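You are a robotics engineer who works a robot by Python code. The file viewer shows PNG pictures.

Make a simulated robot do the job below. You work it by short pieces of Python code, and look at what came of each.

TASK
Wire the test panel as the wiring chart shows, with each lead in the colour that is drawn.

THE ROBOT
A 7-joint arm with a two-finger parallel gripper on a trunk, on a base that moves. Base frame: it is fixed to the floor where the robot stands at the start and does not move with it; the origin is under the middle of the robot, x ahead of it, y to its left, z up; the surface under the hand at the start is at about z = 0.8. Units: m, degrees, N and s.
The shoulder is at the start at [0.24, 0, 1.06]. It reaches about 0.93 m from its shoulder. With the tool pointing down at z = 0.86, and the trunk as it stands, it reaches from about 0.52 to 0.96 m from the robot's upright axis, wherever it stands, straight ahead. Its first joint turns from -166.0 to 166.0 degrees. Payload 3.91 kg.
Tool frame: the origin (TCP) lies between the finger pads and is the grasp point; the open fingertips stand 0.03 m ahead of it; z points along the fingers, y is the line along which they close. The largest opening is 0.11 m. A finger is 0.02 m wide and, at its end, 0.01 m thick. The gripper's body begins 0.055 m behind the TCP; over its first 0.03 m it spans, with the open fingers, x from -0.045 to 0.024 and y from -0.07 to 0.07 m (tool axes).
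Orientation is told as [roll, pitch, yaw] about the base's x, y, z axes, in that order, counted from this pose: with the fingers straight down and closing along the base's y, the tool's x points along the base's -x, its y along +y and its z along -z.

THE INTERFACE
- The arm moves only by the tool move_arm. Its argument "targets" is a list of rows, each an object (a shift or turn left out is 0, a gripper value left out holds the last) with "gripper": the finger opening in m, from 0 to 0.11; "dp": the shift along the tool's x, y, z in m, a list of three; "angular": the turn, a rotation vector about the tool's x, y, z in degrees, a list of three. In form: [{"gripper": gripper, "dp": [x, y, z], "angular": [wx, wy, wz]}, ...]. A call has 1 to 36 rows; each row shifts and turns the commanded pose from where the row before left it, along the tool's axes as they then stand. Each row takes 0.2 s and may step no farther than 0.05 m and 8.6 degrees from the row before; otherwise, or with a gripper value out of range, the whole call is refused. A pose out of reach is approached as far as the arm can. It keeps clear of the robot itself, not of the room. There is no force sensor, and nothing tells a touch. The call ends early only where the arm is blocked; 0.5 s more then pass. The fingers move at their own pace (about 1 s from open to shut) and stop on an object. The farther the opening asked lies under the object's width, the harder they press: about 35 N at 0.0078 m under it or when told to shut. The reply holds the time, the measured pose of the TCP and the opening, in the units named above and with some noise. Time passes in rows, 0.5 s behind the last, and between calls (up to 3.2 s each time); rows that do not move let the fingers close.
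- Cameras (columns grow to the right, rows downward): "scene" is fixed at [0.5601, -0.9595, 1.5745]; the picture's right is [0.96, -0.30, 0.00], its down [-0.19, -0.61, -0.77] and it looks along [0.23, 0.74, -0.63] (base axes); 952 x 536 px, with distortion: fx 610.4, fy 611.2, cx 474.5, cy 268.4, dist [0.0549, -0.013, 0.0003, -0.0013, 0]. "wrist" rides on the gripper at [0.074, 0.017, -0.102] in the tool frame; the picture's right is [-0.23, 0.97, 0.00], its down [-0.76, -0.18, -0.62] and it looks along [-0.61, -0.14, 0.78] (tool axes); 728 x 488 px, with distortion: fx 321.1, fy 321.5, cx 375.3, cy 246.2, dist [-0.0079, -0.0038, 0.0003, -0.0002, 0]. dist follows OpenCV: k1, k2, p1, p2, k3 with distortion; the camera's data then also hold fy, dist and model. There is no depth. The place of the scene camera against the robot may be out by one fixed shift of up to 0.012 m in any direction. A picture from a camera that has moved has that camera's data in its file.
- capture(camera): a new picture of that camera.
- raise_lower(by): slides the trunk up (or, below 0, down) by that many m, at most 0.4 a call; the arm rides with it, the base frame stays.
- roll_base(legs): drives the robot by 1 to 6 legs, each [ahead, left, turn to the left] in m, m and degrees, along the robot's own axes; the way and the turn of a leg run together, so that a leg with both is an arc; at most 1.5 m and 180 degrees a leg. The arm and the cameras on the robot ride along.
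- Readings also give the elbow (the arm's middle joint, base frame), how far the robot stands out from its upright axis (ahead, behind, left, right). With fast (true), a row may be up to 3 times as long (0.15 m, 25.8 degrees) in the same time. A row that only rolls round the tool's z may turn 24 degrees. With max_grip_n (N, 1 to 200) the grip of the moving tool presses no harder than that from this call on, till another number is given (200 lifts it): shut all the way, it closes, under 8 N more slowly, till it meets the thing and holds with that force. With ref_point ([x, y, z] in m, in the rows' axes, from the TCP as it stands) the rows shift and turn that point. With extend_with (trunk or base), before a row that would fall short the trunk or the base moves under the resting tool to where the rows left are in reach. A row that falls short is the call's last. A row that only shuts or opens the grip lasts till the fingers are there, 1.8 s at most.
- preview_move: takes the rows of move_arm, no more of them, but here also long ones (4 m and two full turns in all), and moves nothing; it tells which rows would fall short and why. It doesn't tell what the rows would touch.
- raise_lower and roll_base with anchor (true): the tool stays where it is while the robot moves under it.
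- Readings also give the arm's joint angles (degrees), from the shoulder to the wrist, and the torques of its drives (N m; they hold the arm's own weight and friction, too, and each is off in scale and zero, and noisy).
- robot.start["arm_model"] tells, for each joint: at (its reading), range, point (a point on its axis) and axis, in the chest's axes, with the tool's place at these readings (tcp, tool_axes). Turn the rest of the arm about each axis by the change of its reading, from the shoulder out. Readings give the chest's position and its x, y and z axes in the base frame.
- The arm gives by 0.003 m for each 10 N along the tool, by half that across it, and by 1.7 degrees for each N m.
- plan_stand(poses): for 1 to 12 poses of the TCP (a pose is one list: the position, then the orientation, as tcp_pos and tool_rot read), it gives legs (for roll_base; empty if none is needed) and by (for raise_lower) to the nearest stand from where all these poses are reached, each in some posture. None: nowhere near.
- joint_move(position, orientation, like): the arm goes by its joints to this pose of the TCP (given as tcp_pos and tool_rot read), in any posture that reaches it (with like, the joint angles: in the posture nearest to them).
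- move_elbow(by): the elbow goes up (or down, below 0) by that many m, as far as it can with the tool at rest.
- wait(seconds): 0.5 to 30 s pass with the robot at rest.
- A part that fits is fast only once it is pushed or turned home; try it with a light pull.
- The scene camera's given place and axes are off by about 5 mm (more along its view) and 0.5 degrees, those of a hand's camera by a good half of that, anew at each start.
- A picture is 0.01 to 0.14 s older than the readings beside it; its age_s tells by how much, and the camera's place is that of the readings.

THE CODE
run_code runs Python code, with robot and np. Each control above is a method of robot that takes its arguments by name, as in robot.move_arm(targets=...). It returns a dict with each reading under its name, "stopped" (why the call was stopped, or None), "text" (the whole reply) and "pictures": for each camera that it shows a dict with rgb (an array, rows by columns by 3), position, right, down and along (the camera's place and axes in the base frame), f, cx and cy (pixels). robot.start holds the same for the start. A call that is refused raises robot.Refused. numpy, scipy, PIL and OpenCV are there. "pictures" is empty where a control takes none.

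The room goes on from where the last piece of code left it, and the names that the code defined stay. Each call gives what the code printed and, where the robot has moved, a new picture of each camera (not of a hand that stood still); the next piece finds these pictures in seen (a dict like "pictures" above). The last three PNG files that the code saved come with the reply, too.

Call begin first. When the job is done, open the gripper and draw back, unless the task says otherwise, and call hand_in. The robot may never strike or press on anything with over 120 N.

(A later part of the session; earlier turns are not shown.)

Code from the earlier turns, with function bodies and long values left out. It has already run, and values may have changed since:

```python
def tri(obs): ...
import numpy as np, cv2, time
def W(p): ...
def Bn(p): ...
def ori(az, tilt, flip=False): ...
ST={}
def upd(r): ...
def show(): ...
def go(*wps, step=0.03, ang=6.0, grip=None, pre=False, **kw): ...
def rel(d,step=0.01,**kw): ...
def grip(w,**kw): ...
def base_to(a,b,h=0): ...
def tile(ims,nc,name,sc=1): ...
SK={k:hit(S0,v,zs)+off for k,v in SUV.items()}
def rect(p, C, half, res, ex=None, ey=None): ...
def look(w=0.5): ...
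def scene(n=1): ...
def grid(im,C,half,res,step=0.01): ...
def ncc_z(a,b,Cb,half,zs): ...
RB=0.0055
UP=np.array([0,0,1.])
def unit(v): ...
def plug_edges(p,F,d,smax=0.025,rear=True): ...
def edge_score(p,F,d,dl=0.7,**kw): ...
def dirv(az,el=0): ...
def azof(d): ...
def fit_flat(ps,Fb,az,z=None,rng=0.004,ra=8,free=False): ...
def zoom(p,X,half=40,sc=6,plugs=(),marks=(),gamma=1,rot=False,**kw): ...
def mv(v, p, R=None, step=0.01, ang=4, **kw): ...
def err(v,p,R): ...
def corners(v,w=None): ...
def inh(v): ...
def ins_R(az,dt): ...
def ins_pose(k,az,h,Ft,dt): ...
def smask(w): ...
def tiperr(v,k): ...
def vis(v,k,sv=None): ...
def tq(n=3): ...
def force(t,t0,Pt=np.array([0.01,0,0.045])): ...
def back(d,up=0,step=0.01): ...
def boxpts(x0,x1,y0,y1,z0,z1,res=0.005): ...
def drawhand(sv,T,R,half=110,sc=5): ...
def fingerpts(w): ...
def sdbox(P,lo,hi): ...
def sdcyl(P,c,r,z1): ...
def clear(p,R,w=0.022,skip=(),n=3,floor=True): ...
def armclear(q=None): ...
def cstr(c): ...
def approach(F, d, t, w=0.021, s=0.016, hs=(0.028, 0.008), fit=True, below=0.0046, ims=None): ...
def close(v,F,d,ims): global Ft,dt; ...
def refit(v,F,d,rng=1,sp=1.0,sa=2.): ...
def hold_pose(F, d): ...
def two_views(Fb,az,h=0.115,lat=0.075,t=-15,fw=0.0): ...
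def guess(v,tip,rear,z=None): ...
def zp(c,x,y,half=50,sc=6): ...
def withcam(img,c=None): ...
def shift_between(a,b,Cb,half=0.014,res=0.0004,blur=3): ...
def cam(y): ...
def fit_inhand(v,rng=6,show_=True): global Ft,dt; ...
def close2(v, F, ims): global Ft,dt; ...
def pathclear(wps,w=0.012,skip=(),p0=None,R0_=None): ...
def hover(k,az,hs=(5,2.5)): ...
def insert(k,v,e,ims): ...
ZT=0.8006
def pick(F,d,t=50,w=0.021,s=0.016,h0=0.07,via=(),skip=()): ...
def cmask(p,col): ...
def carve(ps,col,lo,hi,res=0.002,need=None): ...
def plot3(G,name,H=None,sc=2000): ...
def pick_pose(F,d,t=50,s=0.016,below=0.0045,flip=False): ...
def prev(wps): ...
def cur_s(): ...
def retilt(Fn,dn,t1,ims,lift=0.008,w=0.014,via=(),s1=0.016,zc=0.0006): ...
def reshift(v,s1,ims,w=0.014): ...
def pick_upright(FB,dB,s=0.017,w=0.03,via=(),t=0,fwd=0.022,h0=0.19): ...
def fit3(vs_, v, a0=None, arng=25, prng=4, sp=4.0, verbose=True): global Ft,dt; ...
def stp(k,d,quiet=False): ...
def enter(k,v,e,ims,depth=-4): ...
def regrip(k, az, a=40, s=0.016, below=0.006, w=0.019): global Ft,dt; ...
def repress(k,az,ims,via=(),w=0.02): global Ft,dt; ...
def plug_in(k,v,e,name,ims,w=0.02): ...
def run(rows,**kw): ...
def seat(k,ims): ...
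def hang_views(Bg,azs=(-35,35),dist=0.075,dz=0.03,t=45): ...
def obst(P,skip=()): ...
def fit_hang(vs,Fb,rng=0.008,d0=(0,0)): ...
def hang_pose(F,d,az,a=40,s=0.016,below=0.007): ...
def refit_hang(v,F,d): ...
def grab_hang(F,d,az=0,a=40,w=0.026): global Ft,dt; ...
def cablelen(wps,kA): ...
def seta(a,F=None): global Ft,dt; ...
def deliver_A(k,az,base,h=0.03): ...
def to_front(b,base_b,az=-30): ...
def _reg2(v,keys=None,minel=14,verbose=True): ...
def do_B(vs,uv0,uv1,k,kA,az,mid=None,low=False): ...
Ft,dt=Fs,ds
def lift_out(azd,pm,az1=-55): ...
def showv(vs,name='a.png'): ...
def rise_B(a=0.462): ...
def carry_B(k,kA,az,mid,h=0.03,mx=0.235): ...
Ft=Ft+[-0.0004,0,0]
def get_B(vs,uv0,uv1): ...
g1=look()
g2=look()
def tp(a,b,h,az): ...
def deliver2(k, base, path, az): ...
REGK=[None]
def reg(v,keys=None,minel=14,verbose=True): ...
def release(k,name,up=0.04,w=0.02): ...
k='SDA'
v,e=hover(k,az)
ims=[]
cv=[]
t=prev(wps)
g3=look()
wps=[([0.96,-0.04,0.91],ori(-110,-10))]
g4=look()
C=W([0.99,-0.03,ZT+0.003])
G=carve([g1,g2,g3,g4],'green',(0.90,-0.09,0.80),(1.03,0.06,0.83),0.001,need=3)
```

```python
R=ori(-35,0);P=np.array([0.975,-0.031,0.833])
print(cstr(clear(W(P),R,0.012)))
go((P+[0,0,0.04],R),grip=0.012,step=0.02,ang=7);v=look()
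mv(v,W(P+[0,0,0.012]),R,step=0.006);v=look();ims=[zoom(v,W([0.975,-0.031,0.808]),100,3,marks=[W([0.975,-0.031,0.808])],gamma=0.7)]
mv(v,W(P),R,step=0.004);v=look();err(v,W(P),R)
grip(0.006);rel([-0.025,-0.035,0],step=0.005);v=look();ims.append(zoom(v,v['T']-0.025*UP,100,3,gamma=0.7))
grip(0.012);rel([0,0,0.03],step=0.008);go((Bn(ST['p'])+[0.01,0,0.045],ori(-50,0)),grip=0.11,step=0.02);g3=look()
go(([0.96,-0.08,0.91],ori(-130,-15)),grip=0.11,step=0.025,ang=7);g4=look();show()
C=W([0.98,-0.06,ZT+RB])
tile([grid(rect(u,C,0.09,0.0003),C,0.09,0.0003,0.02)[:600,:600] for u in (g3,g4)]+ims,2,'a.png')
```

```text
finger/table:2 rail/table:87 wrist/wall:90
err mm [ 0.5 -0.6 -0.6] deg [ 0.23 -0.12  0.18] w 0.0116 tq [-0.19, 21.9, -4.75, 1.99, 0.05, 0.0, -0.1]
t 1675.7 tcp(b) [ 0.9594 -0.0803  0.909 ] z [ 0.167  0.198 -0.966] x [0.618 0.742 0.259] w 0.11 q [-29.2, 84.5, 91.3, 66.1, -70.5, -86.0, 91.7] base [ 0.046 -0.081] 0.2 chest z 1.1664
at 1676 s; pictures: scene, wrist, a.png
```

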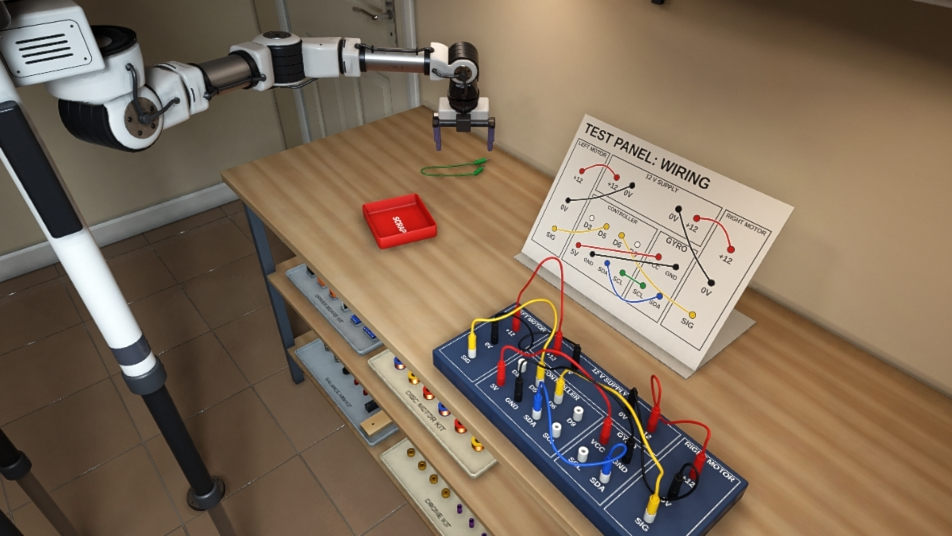

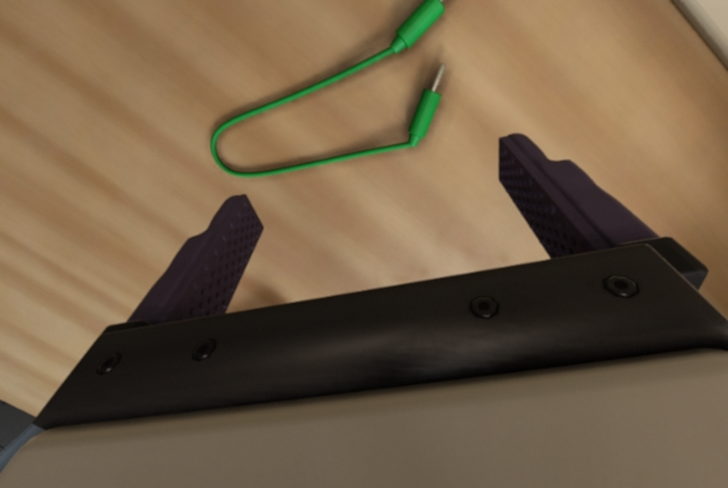

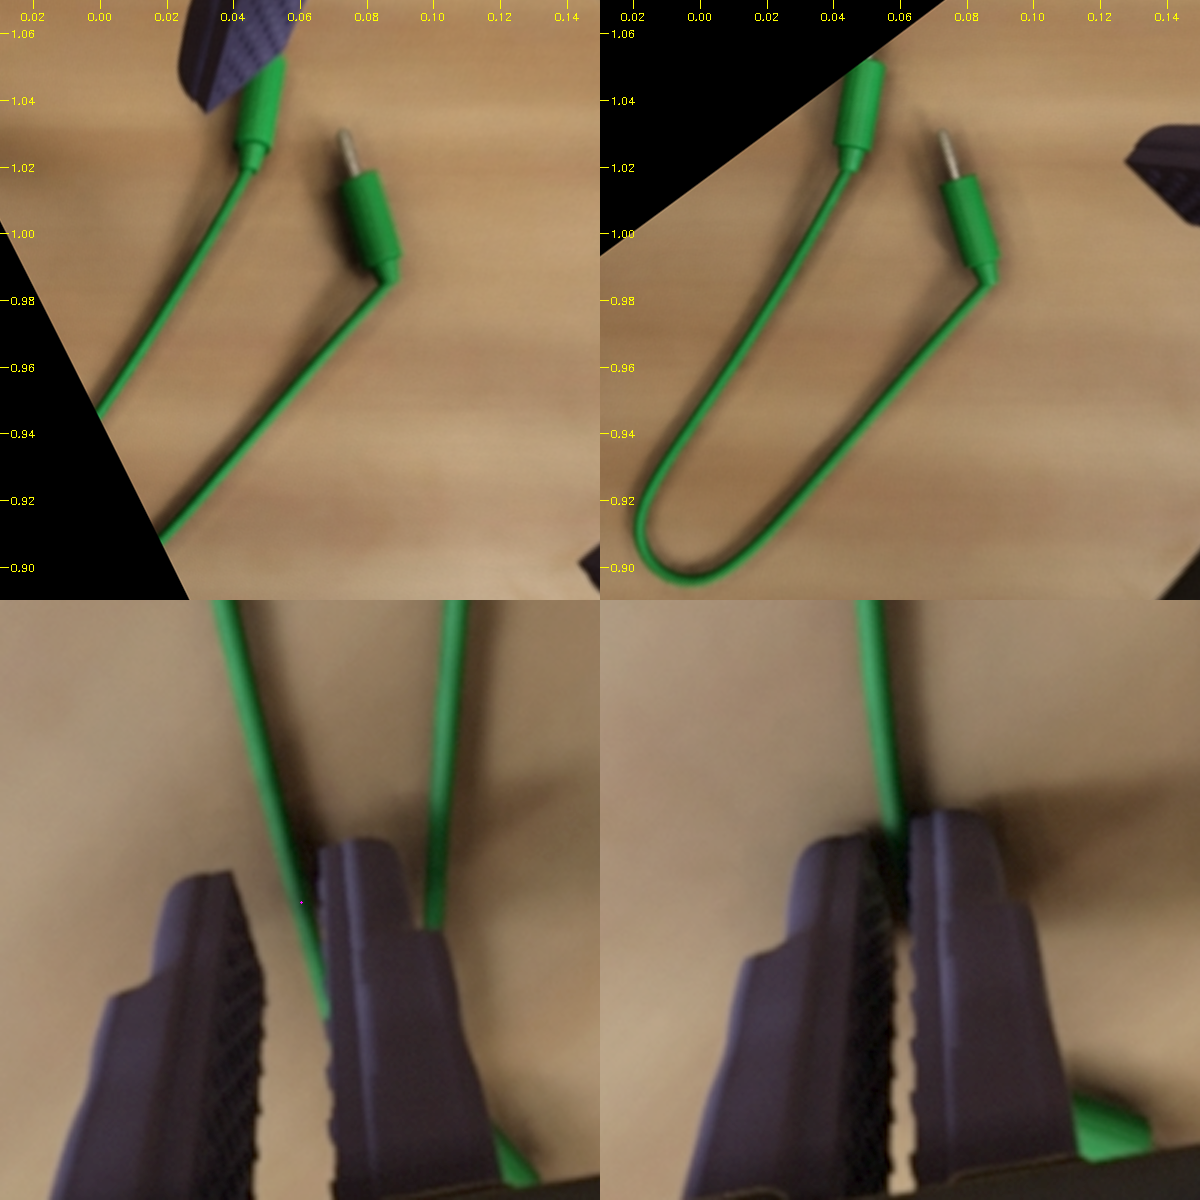

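```python
F,d=fit_flat([g3,g4],(1.017,-0.0775),19,rng=0.002)
pp,Rp=pick_pose(F,d,50);print(prev([(Bn(pp)+[0,0,0.07],Rp),(Bn(pp),Rp)]))
v,F,d,ims=pick(F,d,50)
v=close2(v,F,ims);Ft[1]=0.0001;show();tile(ims,3,'a.png')
```

```text
plug front [ 1.0157 -0.0775  0.8061] az 15.8 el 0.0 score 6.9
every row is in reach
at grasp: finger/table:1 box/table:34 rail/table:45 wrist/table:70
path: finger/table:71
t 1677.6 tcp(b) [ 0.9839 -0.086   0.8984] z [ 0.734  0.21  -0.645] x [0.621 0.176 0.764] w 0.0215 q [-38.2, 86.0, 105.9, 88.3, -33.8, -62.4, 92.1] base [ 0.046 -0.081] 0.2 chest z 1.1667
arm [(141, 'tray'), (175, 'table')]
err mm [ 0.2 -0.2  0.2] deg [-0.08  0.2   0.06] w 0.0215 tq [-0.1, 18.34, -8.08, 0.68, 0.82, 0.03, -0.06]
  refit [0.3 0.2 0.4] score 6.9
err mm [-0.5  0.4 -0.7] deg [ 0.44  0.1  -0.36] w 0.0215 tq [-0.17, 18.34, -7.86, 0.75, 0.84, -0.03, -0.07]
  refit [-0.3 -0.1  0.3] score 6.5
err mm [ 0.6 -1.2  0.1] deg [-0.2  -0.21  0.29] w 0.0215 tq [-0.02, 18.0, -7.79, 1.06, 0.87, -0.04, -0.05]
  refit [-0.2 -0.3  0.3] score 6.2
width 0.0105
  inhand fit [ 2.38 -0.22  0.3 ] score 6.2 Ft [0.0042 0.0003 0.0411] a 39.9 s 17.7 below 3.8
t 1684.0 tcp(b) [ 0.9853 -0.0881  0.8293] z [ 0.736  0.217 -0.641] x [0.613 0.189 0.767] w 0.0105 q [-36.0, 79.3, 109.0, 82.5, -26.5, -59.6, 88.2] base [ 0.046 -0.081] 0.2 chest z 1.1667
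at 1684 s; pictures: scene, wrist, a.png
```

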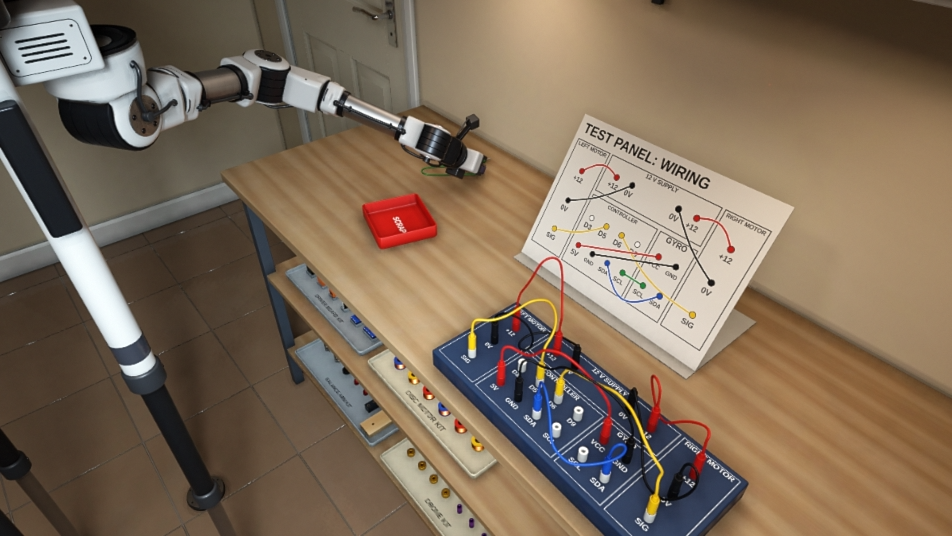

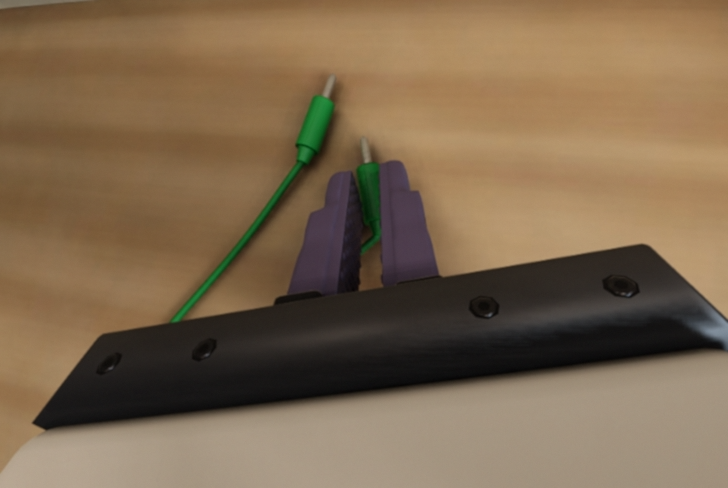

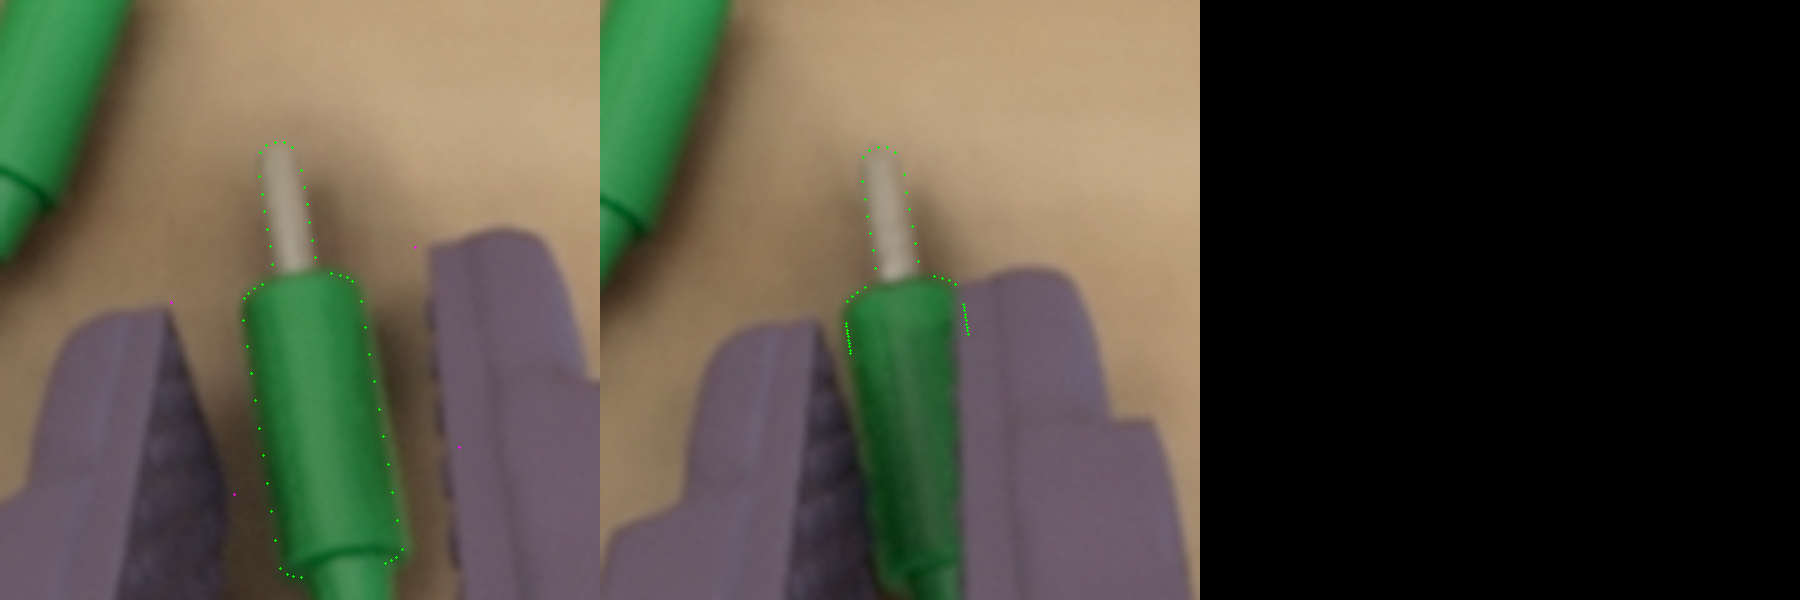

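```python
lift_out(16,(0.84,0.03))
v=look();tile([fit_inhand(v,3)],1,'a.png')
for kk in ('gSCL','SCL'):
  for a_ in (-60,-45,-30,-15,0,15,30): print(kk,a_,cstr(clear(*ins_pose(kk,a_,-0.016,Ft,dt),0.02,skip=[kk],n=3)))
```

```text
every row is in reach
path: finger/table:32 finger/table:92 wrist/shelf:50
t 1692.5 tcp(b) [0.8409 0.0291 1.1303] z [ 0.368 -0.525 -0.767] x [-0.437  0.631 -0.641] w 0.0105 q [-66.4, 81.1, 62.4, 95.2, -101.6, -82.6, 26.9] base [ 0.046 -0.081] 0.2 chest z 1.1627
[(65, 'shelf'), (247, 'table')]
  inhand fit [-0.13  0.01 -0.1 ] score 6.1 Ft [0.0042 0.0001 0.041 ] a 39.9 s 17.5 below 3.8
gSCL -60 finger/VCC:20 finger/SCL:22 finger/panel:23
gSCL -45 finger/gSDA:19 finger/SCL:20 finger/panel:23
gSCL -30 finger/gSDA:15 finger/SCL:22 finger/panel:23
gSCL -15 finger/gSDA:13 finger/panel:23 finger/SCL:23
gSCL 0 finger/gSDA:12 finger/panel:23 finger/SCL:27
gSCL 15 finger/gSDA:8 finger/panel:23 finger/SCL:30
gSCL 30 finger/gSDA:4 finger/panel:23 finger/VCC:29
SCL -60 finger/SDA:-2 finger/GND:22 finger/panel:23
SCL -45 finger/SDA:-3 finger/panel:23 finger/GND:29
SCL -30 finger/SDA:4 finger/panel:23 finger/gSCL:31
SCL -15 finger/SDA:9 finger/panel:23 finger/gSCL:29
SCL 0 finger/SDA:13 finger/panel:23 finger/gSCL:26
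SCL 15 finger/SDA:13 finger/panel:23 finger/gSCL:23
SCL 30 finger/SDA:15 finger/gSCL:22 finger/panel:23
at 1693 s; pictures: scene, wrist, a.png
```

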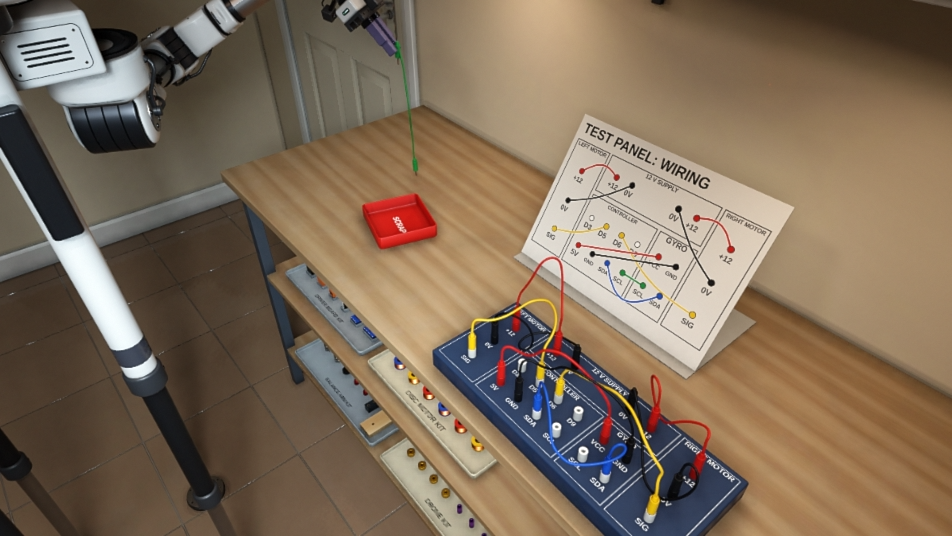

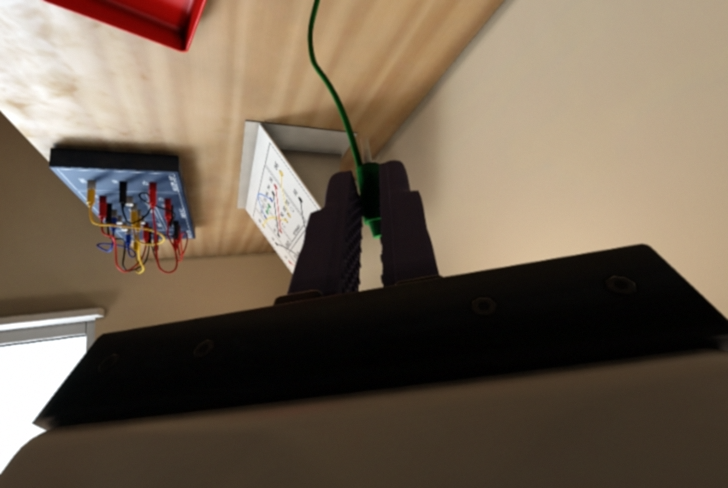

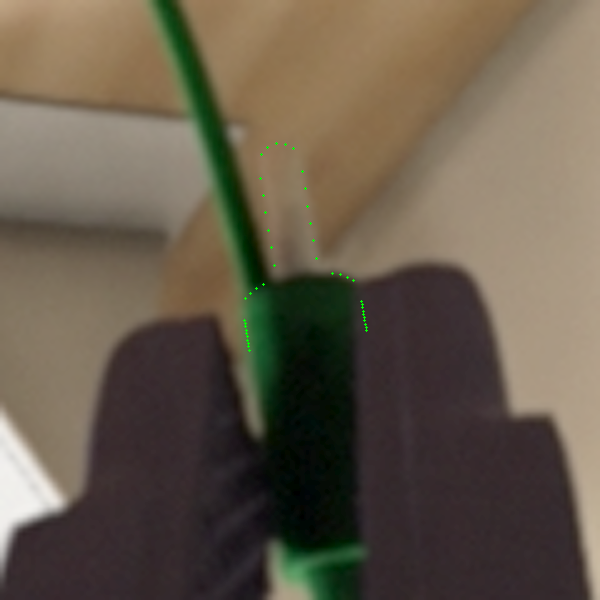

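```python
go(([0.80,0.04,1.165],ST['R']),step=0.012)
base=(-0.25,-0.70);k='gSCL';az=-35
w0=tp(0.44,-0.822,0.042,-55);bs=Bn(list(ST['r']['robot x, y, heading'][:2])+[0])
go(([0.43-base[0]+bs[0],0.04,1.165],w0[1]),step=0.012,ang=4)
upd(robot.roll_base(legs=[[float(base[0]-bs[0]),0,0]]));base_to(*base);show();upd(robot.wait(seconds=2))
wps=[([w0[0][0],w0[0][1],1.14],w0[1]),w0,tp(0.50,-0.822,0.042,-55),tp(0.565,-0.820,0.042,-55)];t=prev(wps);print(t)
if pathclear(wps)<4 or 'short' in t: raise Exception('path')
go(wps[0],step=0.015);upd(robot.wait(seconds=2));go(wps[1],step=0.015);upd(robot.wait(seconds=1));go(wps[2],step=0.008);u1=look();s1=scene()
go(wps[3],step=0.006);u2=look();s2=scene();show()
tile([zoom(u,inh(u)[0],150,2,rot=True,gamma=0.7) for u in (u1,u2)]+[zoom(s,W([0.54,-0.82,0.84]),100,3) for s in (s1,s2)],2,'a.png')
```

```text
t 1705.0 tcp(b) [ 0.4221 -0.5676  1.1644] z [ 0.367 -0.528 -0.766] x [-0.44   0.627 -0.643] w 0.0105 q [-79.3, 79.4, 55.5, 112.7, -108.4, -88.4, 19.1] base [-0.253 -0.688] -0.2 chest z 1.1567
every row is in reach
path: finger/gSDA:260 finger/panel:122 finger/gSDA:84 finger/gSDA:52
t 1723.4 tcp(b) [ 0.5515 -0.8003  0.9498] z [ 0.365 -0.529 -0.766] x [-0.44   0.627 -0.643] w 0.0105 q [-51.4, 74.6, 84.1, 104.9, -79.3, -59.6, 4.0] base [-0.253 -0.688] -0.2 chest z 1.1485
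at 1724 s; pictures: scene, wrist, a.png
```

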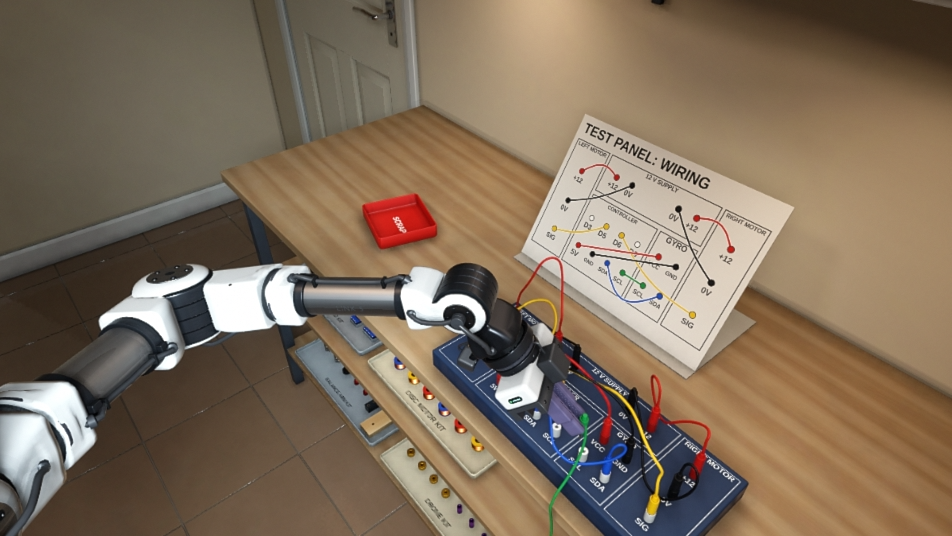

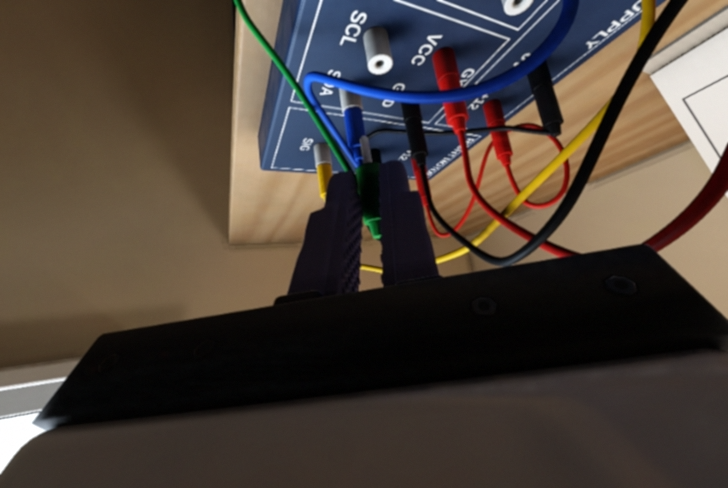

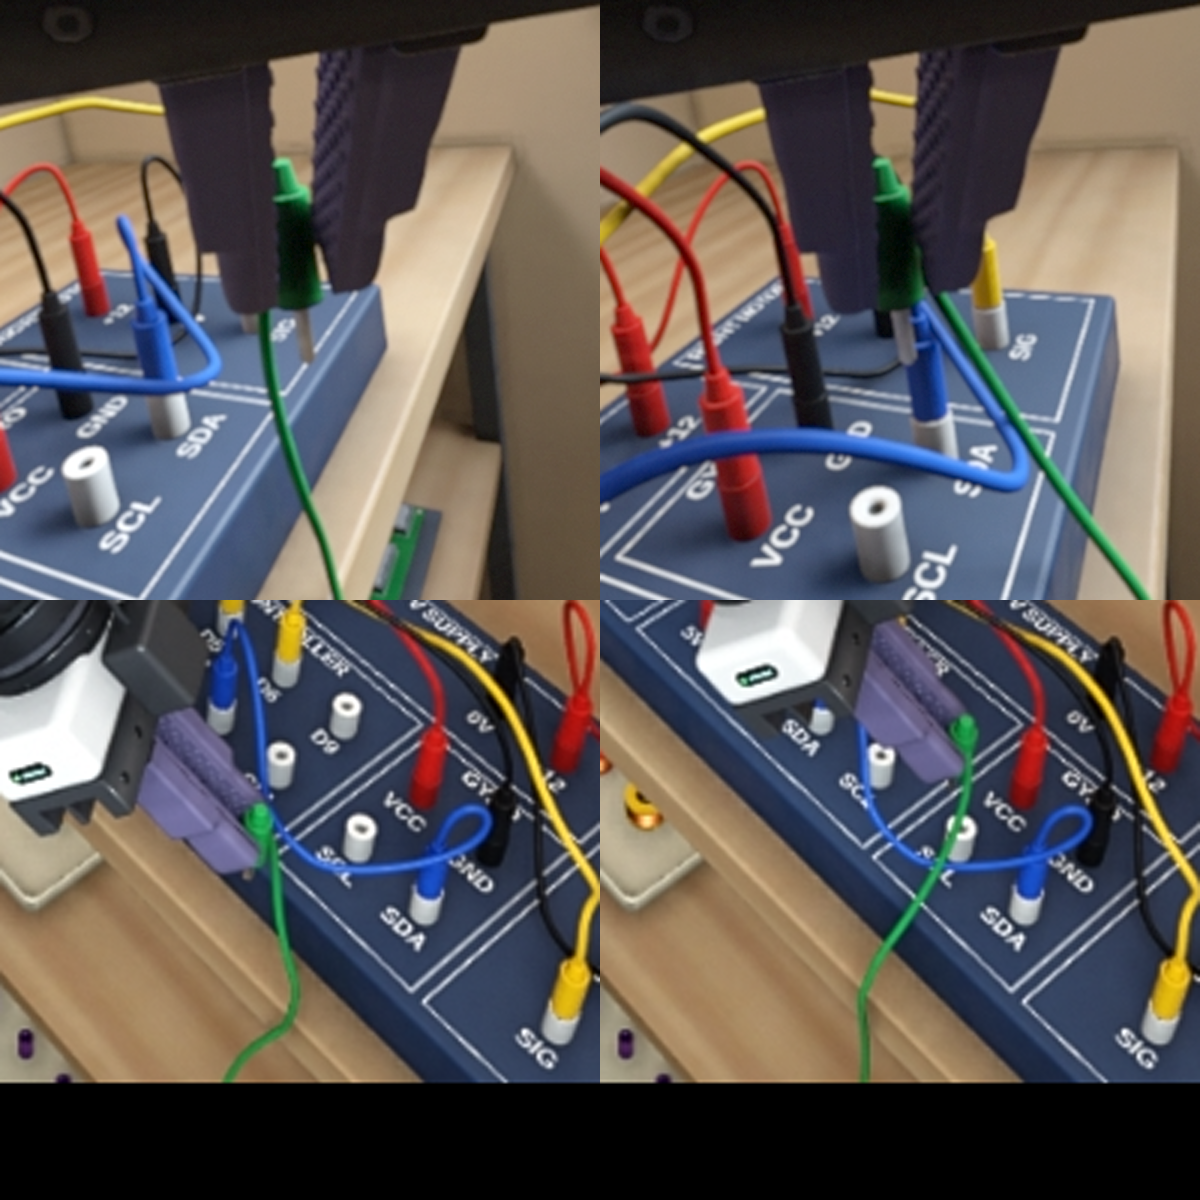

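```python
az=-50;s=Bn(SK[k])
go(tp(s[0],s[1],0.035,az),tp(s[0],s[1],0.014,az),step=0.005)
v=look();ims=[fit_inhand(v,3)]
v,e=hover(k,az);tile(ims+vis(v,k),3,'a.png')
```

```text
inhand fit [ 1.91  0.01 -0.19] score 6.6 Ft [0.0054 0.0001 0.0425] a 39.9 s 19.5 below 3.8
reg ['D9', 'gSCL'] dT [-0.2  0.8 -0.2] rms 0.19
tip-socket mm [-0.01  0.93 11.44] lean [-0.21 -0.13] tq [-0.21, 14.84, -8.64, 2.83, 0.08, 0.79, -0.06]
tip-socket mm [-0.4  -0.71  5.5 ] lean [-0.25 -0.17] tq [-0.15, 14.94, -8.61, 2.85, 0.09, 0.76, -0.08]
tip-socket mm [ 0.37 -0.1   2.37] lean [-0.25 -0.21] tq [0.02, 15.17, -8.63, 3.0, 0.1, 0.74, -0.06]
at 1730 s; pictures: scene, wrist, a.png
```

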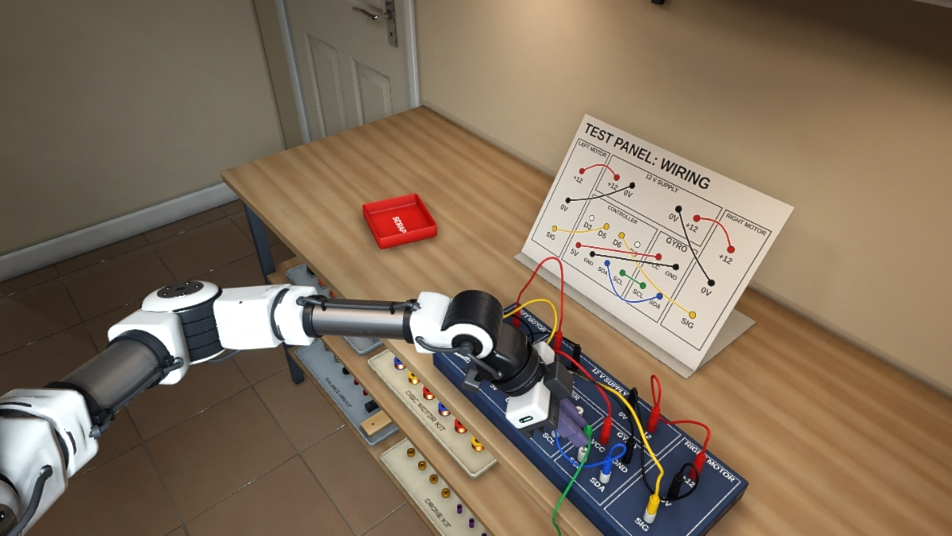

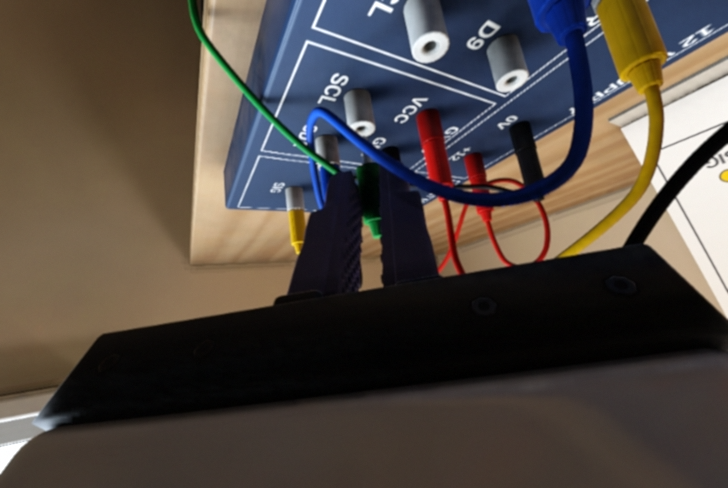

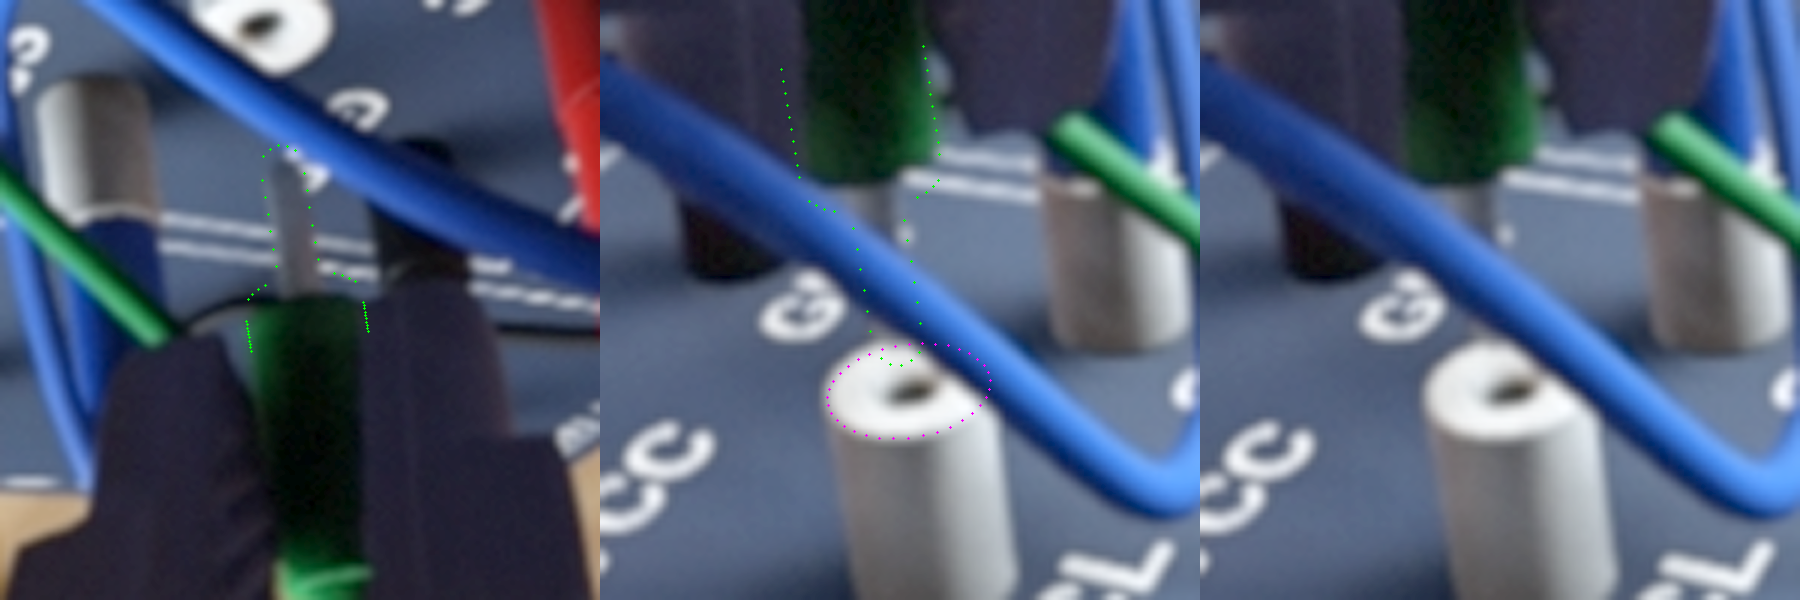

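```python
Ft=np.array([0.0042,0.0001,0.0410]);REGK[0]=['SCL','D9']
v=reg(look());e=tiperr(v,k);ims=[vis(v,k)[0]]
rel((np.array([0,0,2.])-e)/1000,step=0.004);v=reg(look());e=tiperr(v,k)
tile(ims+vis(v,k),3,'a.png')
```

```text
reg ['SCL', 'D9'] dT [ 0.1  0.3 -0.2] rms 0.04
tip-socket mm [ 0.64 -0.16  4.06] lean [-0.24 -0.15] tq [0.04, 14.67, -8.43, 2.97, 0.07, 0.75, -0.08]
reg ['SCL', 'D9'] dT [-0.3 -0.3 -0.3] rms 0.10
tip-socket mm [-0.14  0.3   1.83] lean [-0.26 -0.18] tq [-0.08, 14.97, -8.56, 2.9, 0.08, 0.76, -0.07]
at 1732 s; pictures: scene, wrist, a.png
```

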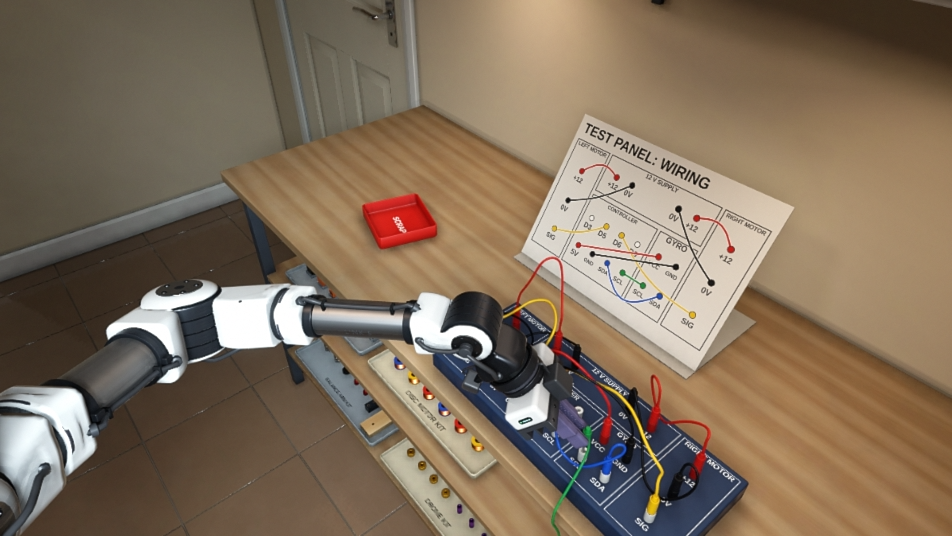

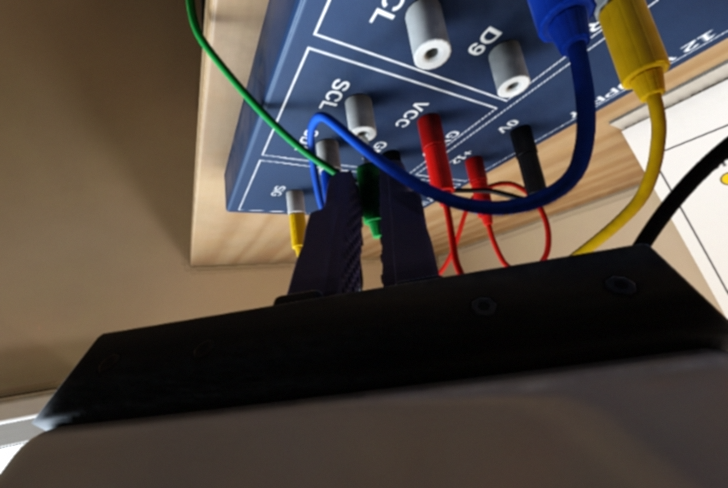

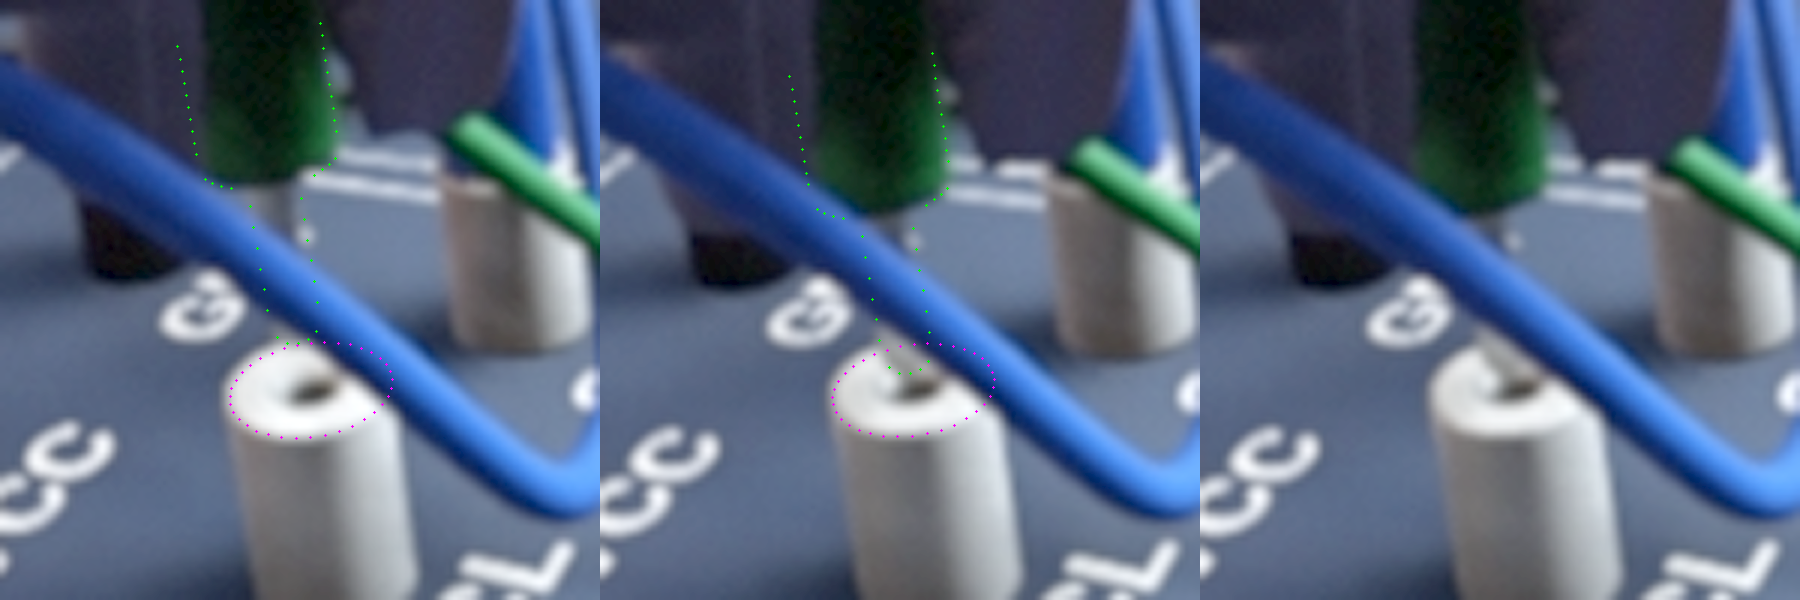

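```python
ims=[];ok=plug_in(k,v,e,'green',ims,w=0.02)
tile(ims,3,'b.png');show();REGK[0]=None
```

```text
e [-0.2  0.4  0.5] F [ 0.2  0.  -0. ]
  e [ 0.4 -0.3 -4. ] F [ 0.9 -1.   2.7]
  pushed: e [ -0.    0.  -15.4] F [ 0.  -0.5 17. ]
  pull test: moved -0.4 mm at -3.6 N
  pressed: e [  0.5  -0.3 -15.9] F [ 0.   0.6 14.4]
seated True
t 1762.1 tcp(b) [ 0.5013 -0.7595  0.955 ] z [ 0.414 -0.492 -0.766] x [-0.5    0.581 -0.643] w 0.0196 q [-61.9, 73.6, 85.6, 117.5, -74.7, -61.4, -4.4] base [-0.253 -0.688] -0.2 chest z 1.148
at 1762 s; pictures: scene, wrist, b.png
```

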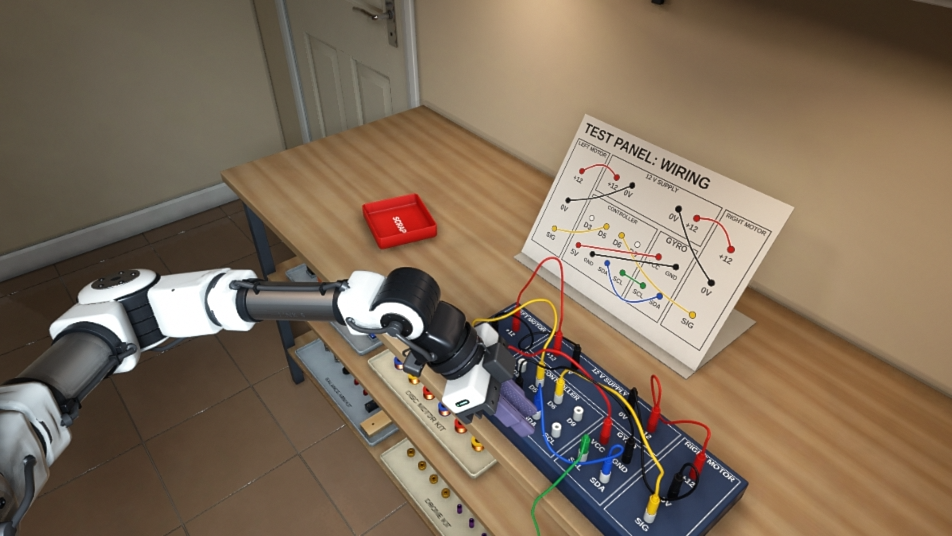

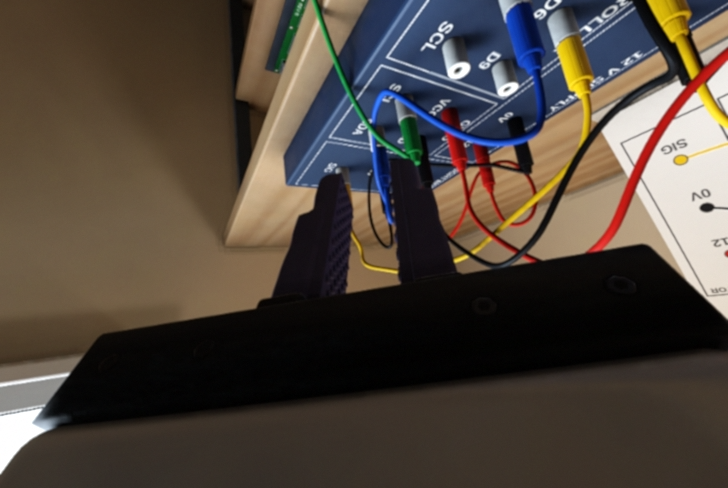

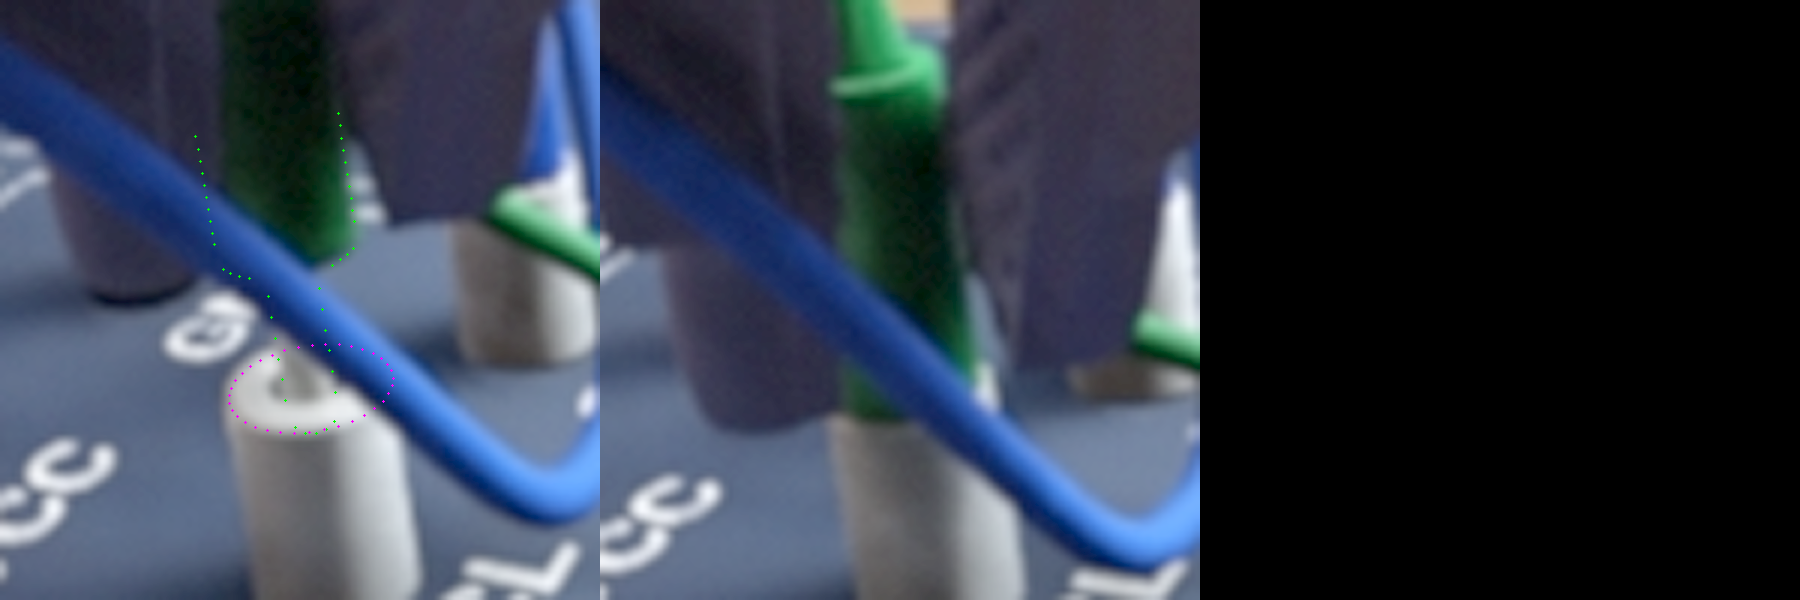

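```python
to_front(-0.81,-0.70)
vs=hang_views([0.50,-0.81,0.665],dist=0.105);showv(vs);print(armclear())
```

```text
path: finger/panel:119 finger/table:64
path: finger/table:57
path: finger/table:77
t 1775.8 tcp(b) [ 0.4118 -0.8706  0.6933] z [ 0.582  0.406 -0.705] x [-0.578 -0.403 -0.71 ] w 0.1096 q [-17.6, 24.4, 70.4, 89.0, 22.3, -94.3, -84.4] base [-0.332 -0.685] -0.1 chest z 1.1493
[(165, 'table'), (189, 'panel')]
at 1776 s; pictures: scene, wrist, a.png
```

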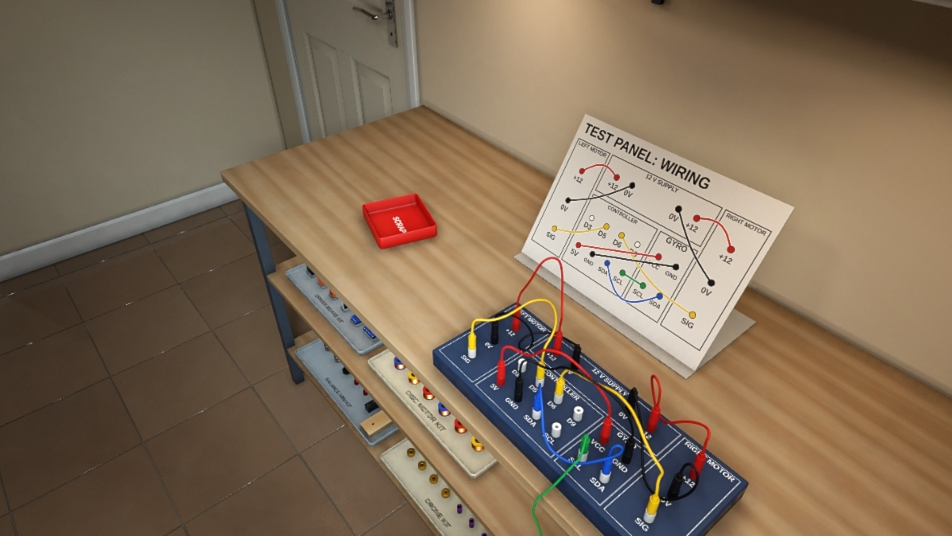

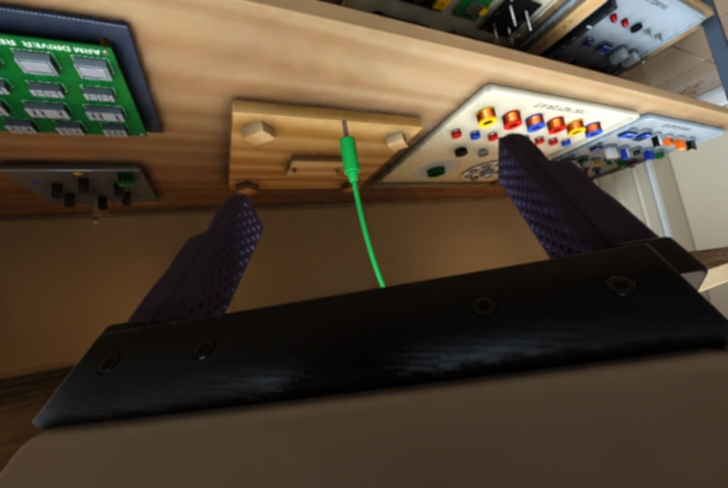

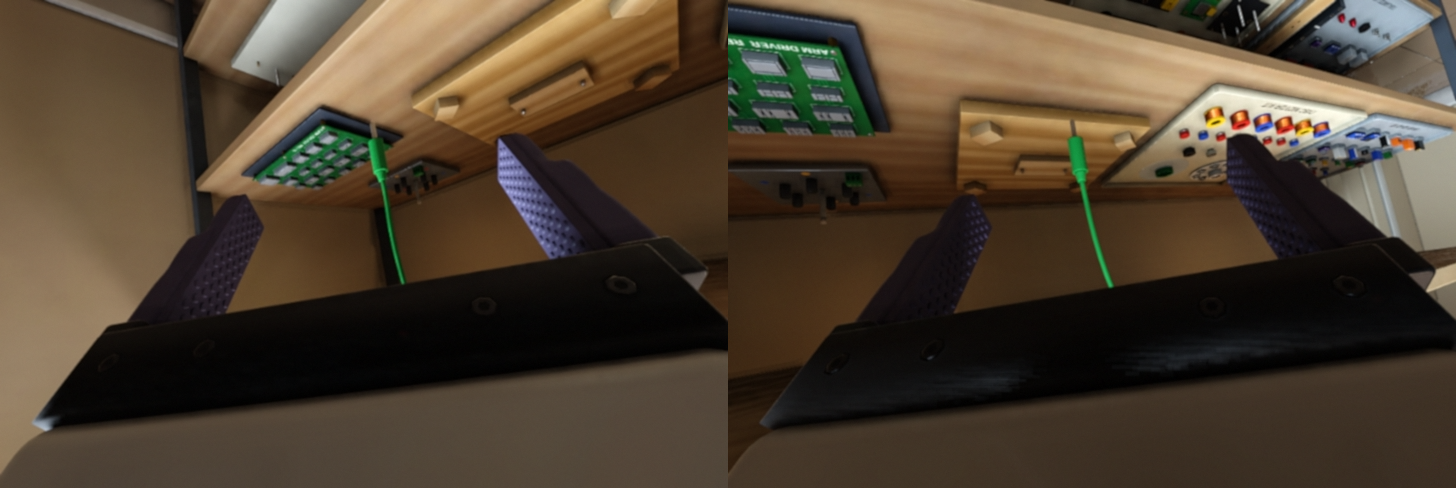

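```python
X,e_=tri([(vs[0],(376,140)),(vs[1],(347,138))]);print(Bn(X),e_)
FB,dB=fit_hang(vs,Bn(X),0.002)
pp,Rp=hang_pose(FB,dB,0,40);print(cstr(clear(pp,Rp,0.026,n=4)),prev([(Bn(pp)-[0.045,0,0],Rp),(Bn(pp),Rp)]))
# height of the lower shelf and of the wooden part on it
for u0,u1 in (((412,96),(421,117)),((446,103),(259,132))):
    X2,e2=tri([(vs[0],u0),(vs[1],u1)]);print(Bn(X2),e2)
X2,e2=tri([(vs[0],(412,96)),(vs[1],(232,100))]);print(Bn(X2),e2)
tile([zoom(u,FB-0.005*dB,50,6,[(FB,dB)],gamma=0.7,rot=True) for u in vs],2,'a.png')
```

```text
[ 0.517  -0.8245  0.6037] [array([-0.2, -0.4]), array([-0. ,  0.4])]
hanging [ 0.5161 -0.8253  0.6048] lean [0.7 0.7] score 8.9
finger/lowshelf:10 box/table:51 wrist/table:62 rail/table:72 every row is in reach
[ 0.4942 -0.7717  0.5994] [array([-3.1, -6.2]), array([-0.9,  5.7])]
[ 0.7135 -0.855   0.4945] [array([0.6, 1.5]), array([ 0. , -1.6])]
[ 0.683  -0.8863  0.4747] [array([-0. , -0.1]), array([0. , 0.1])]
at 1776 s; pictures: scene, wrist, a.png
```

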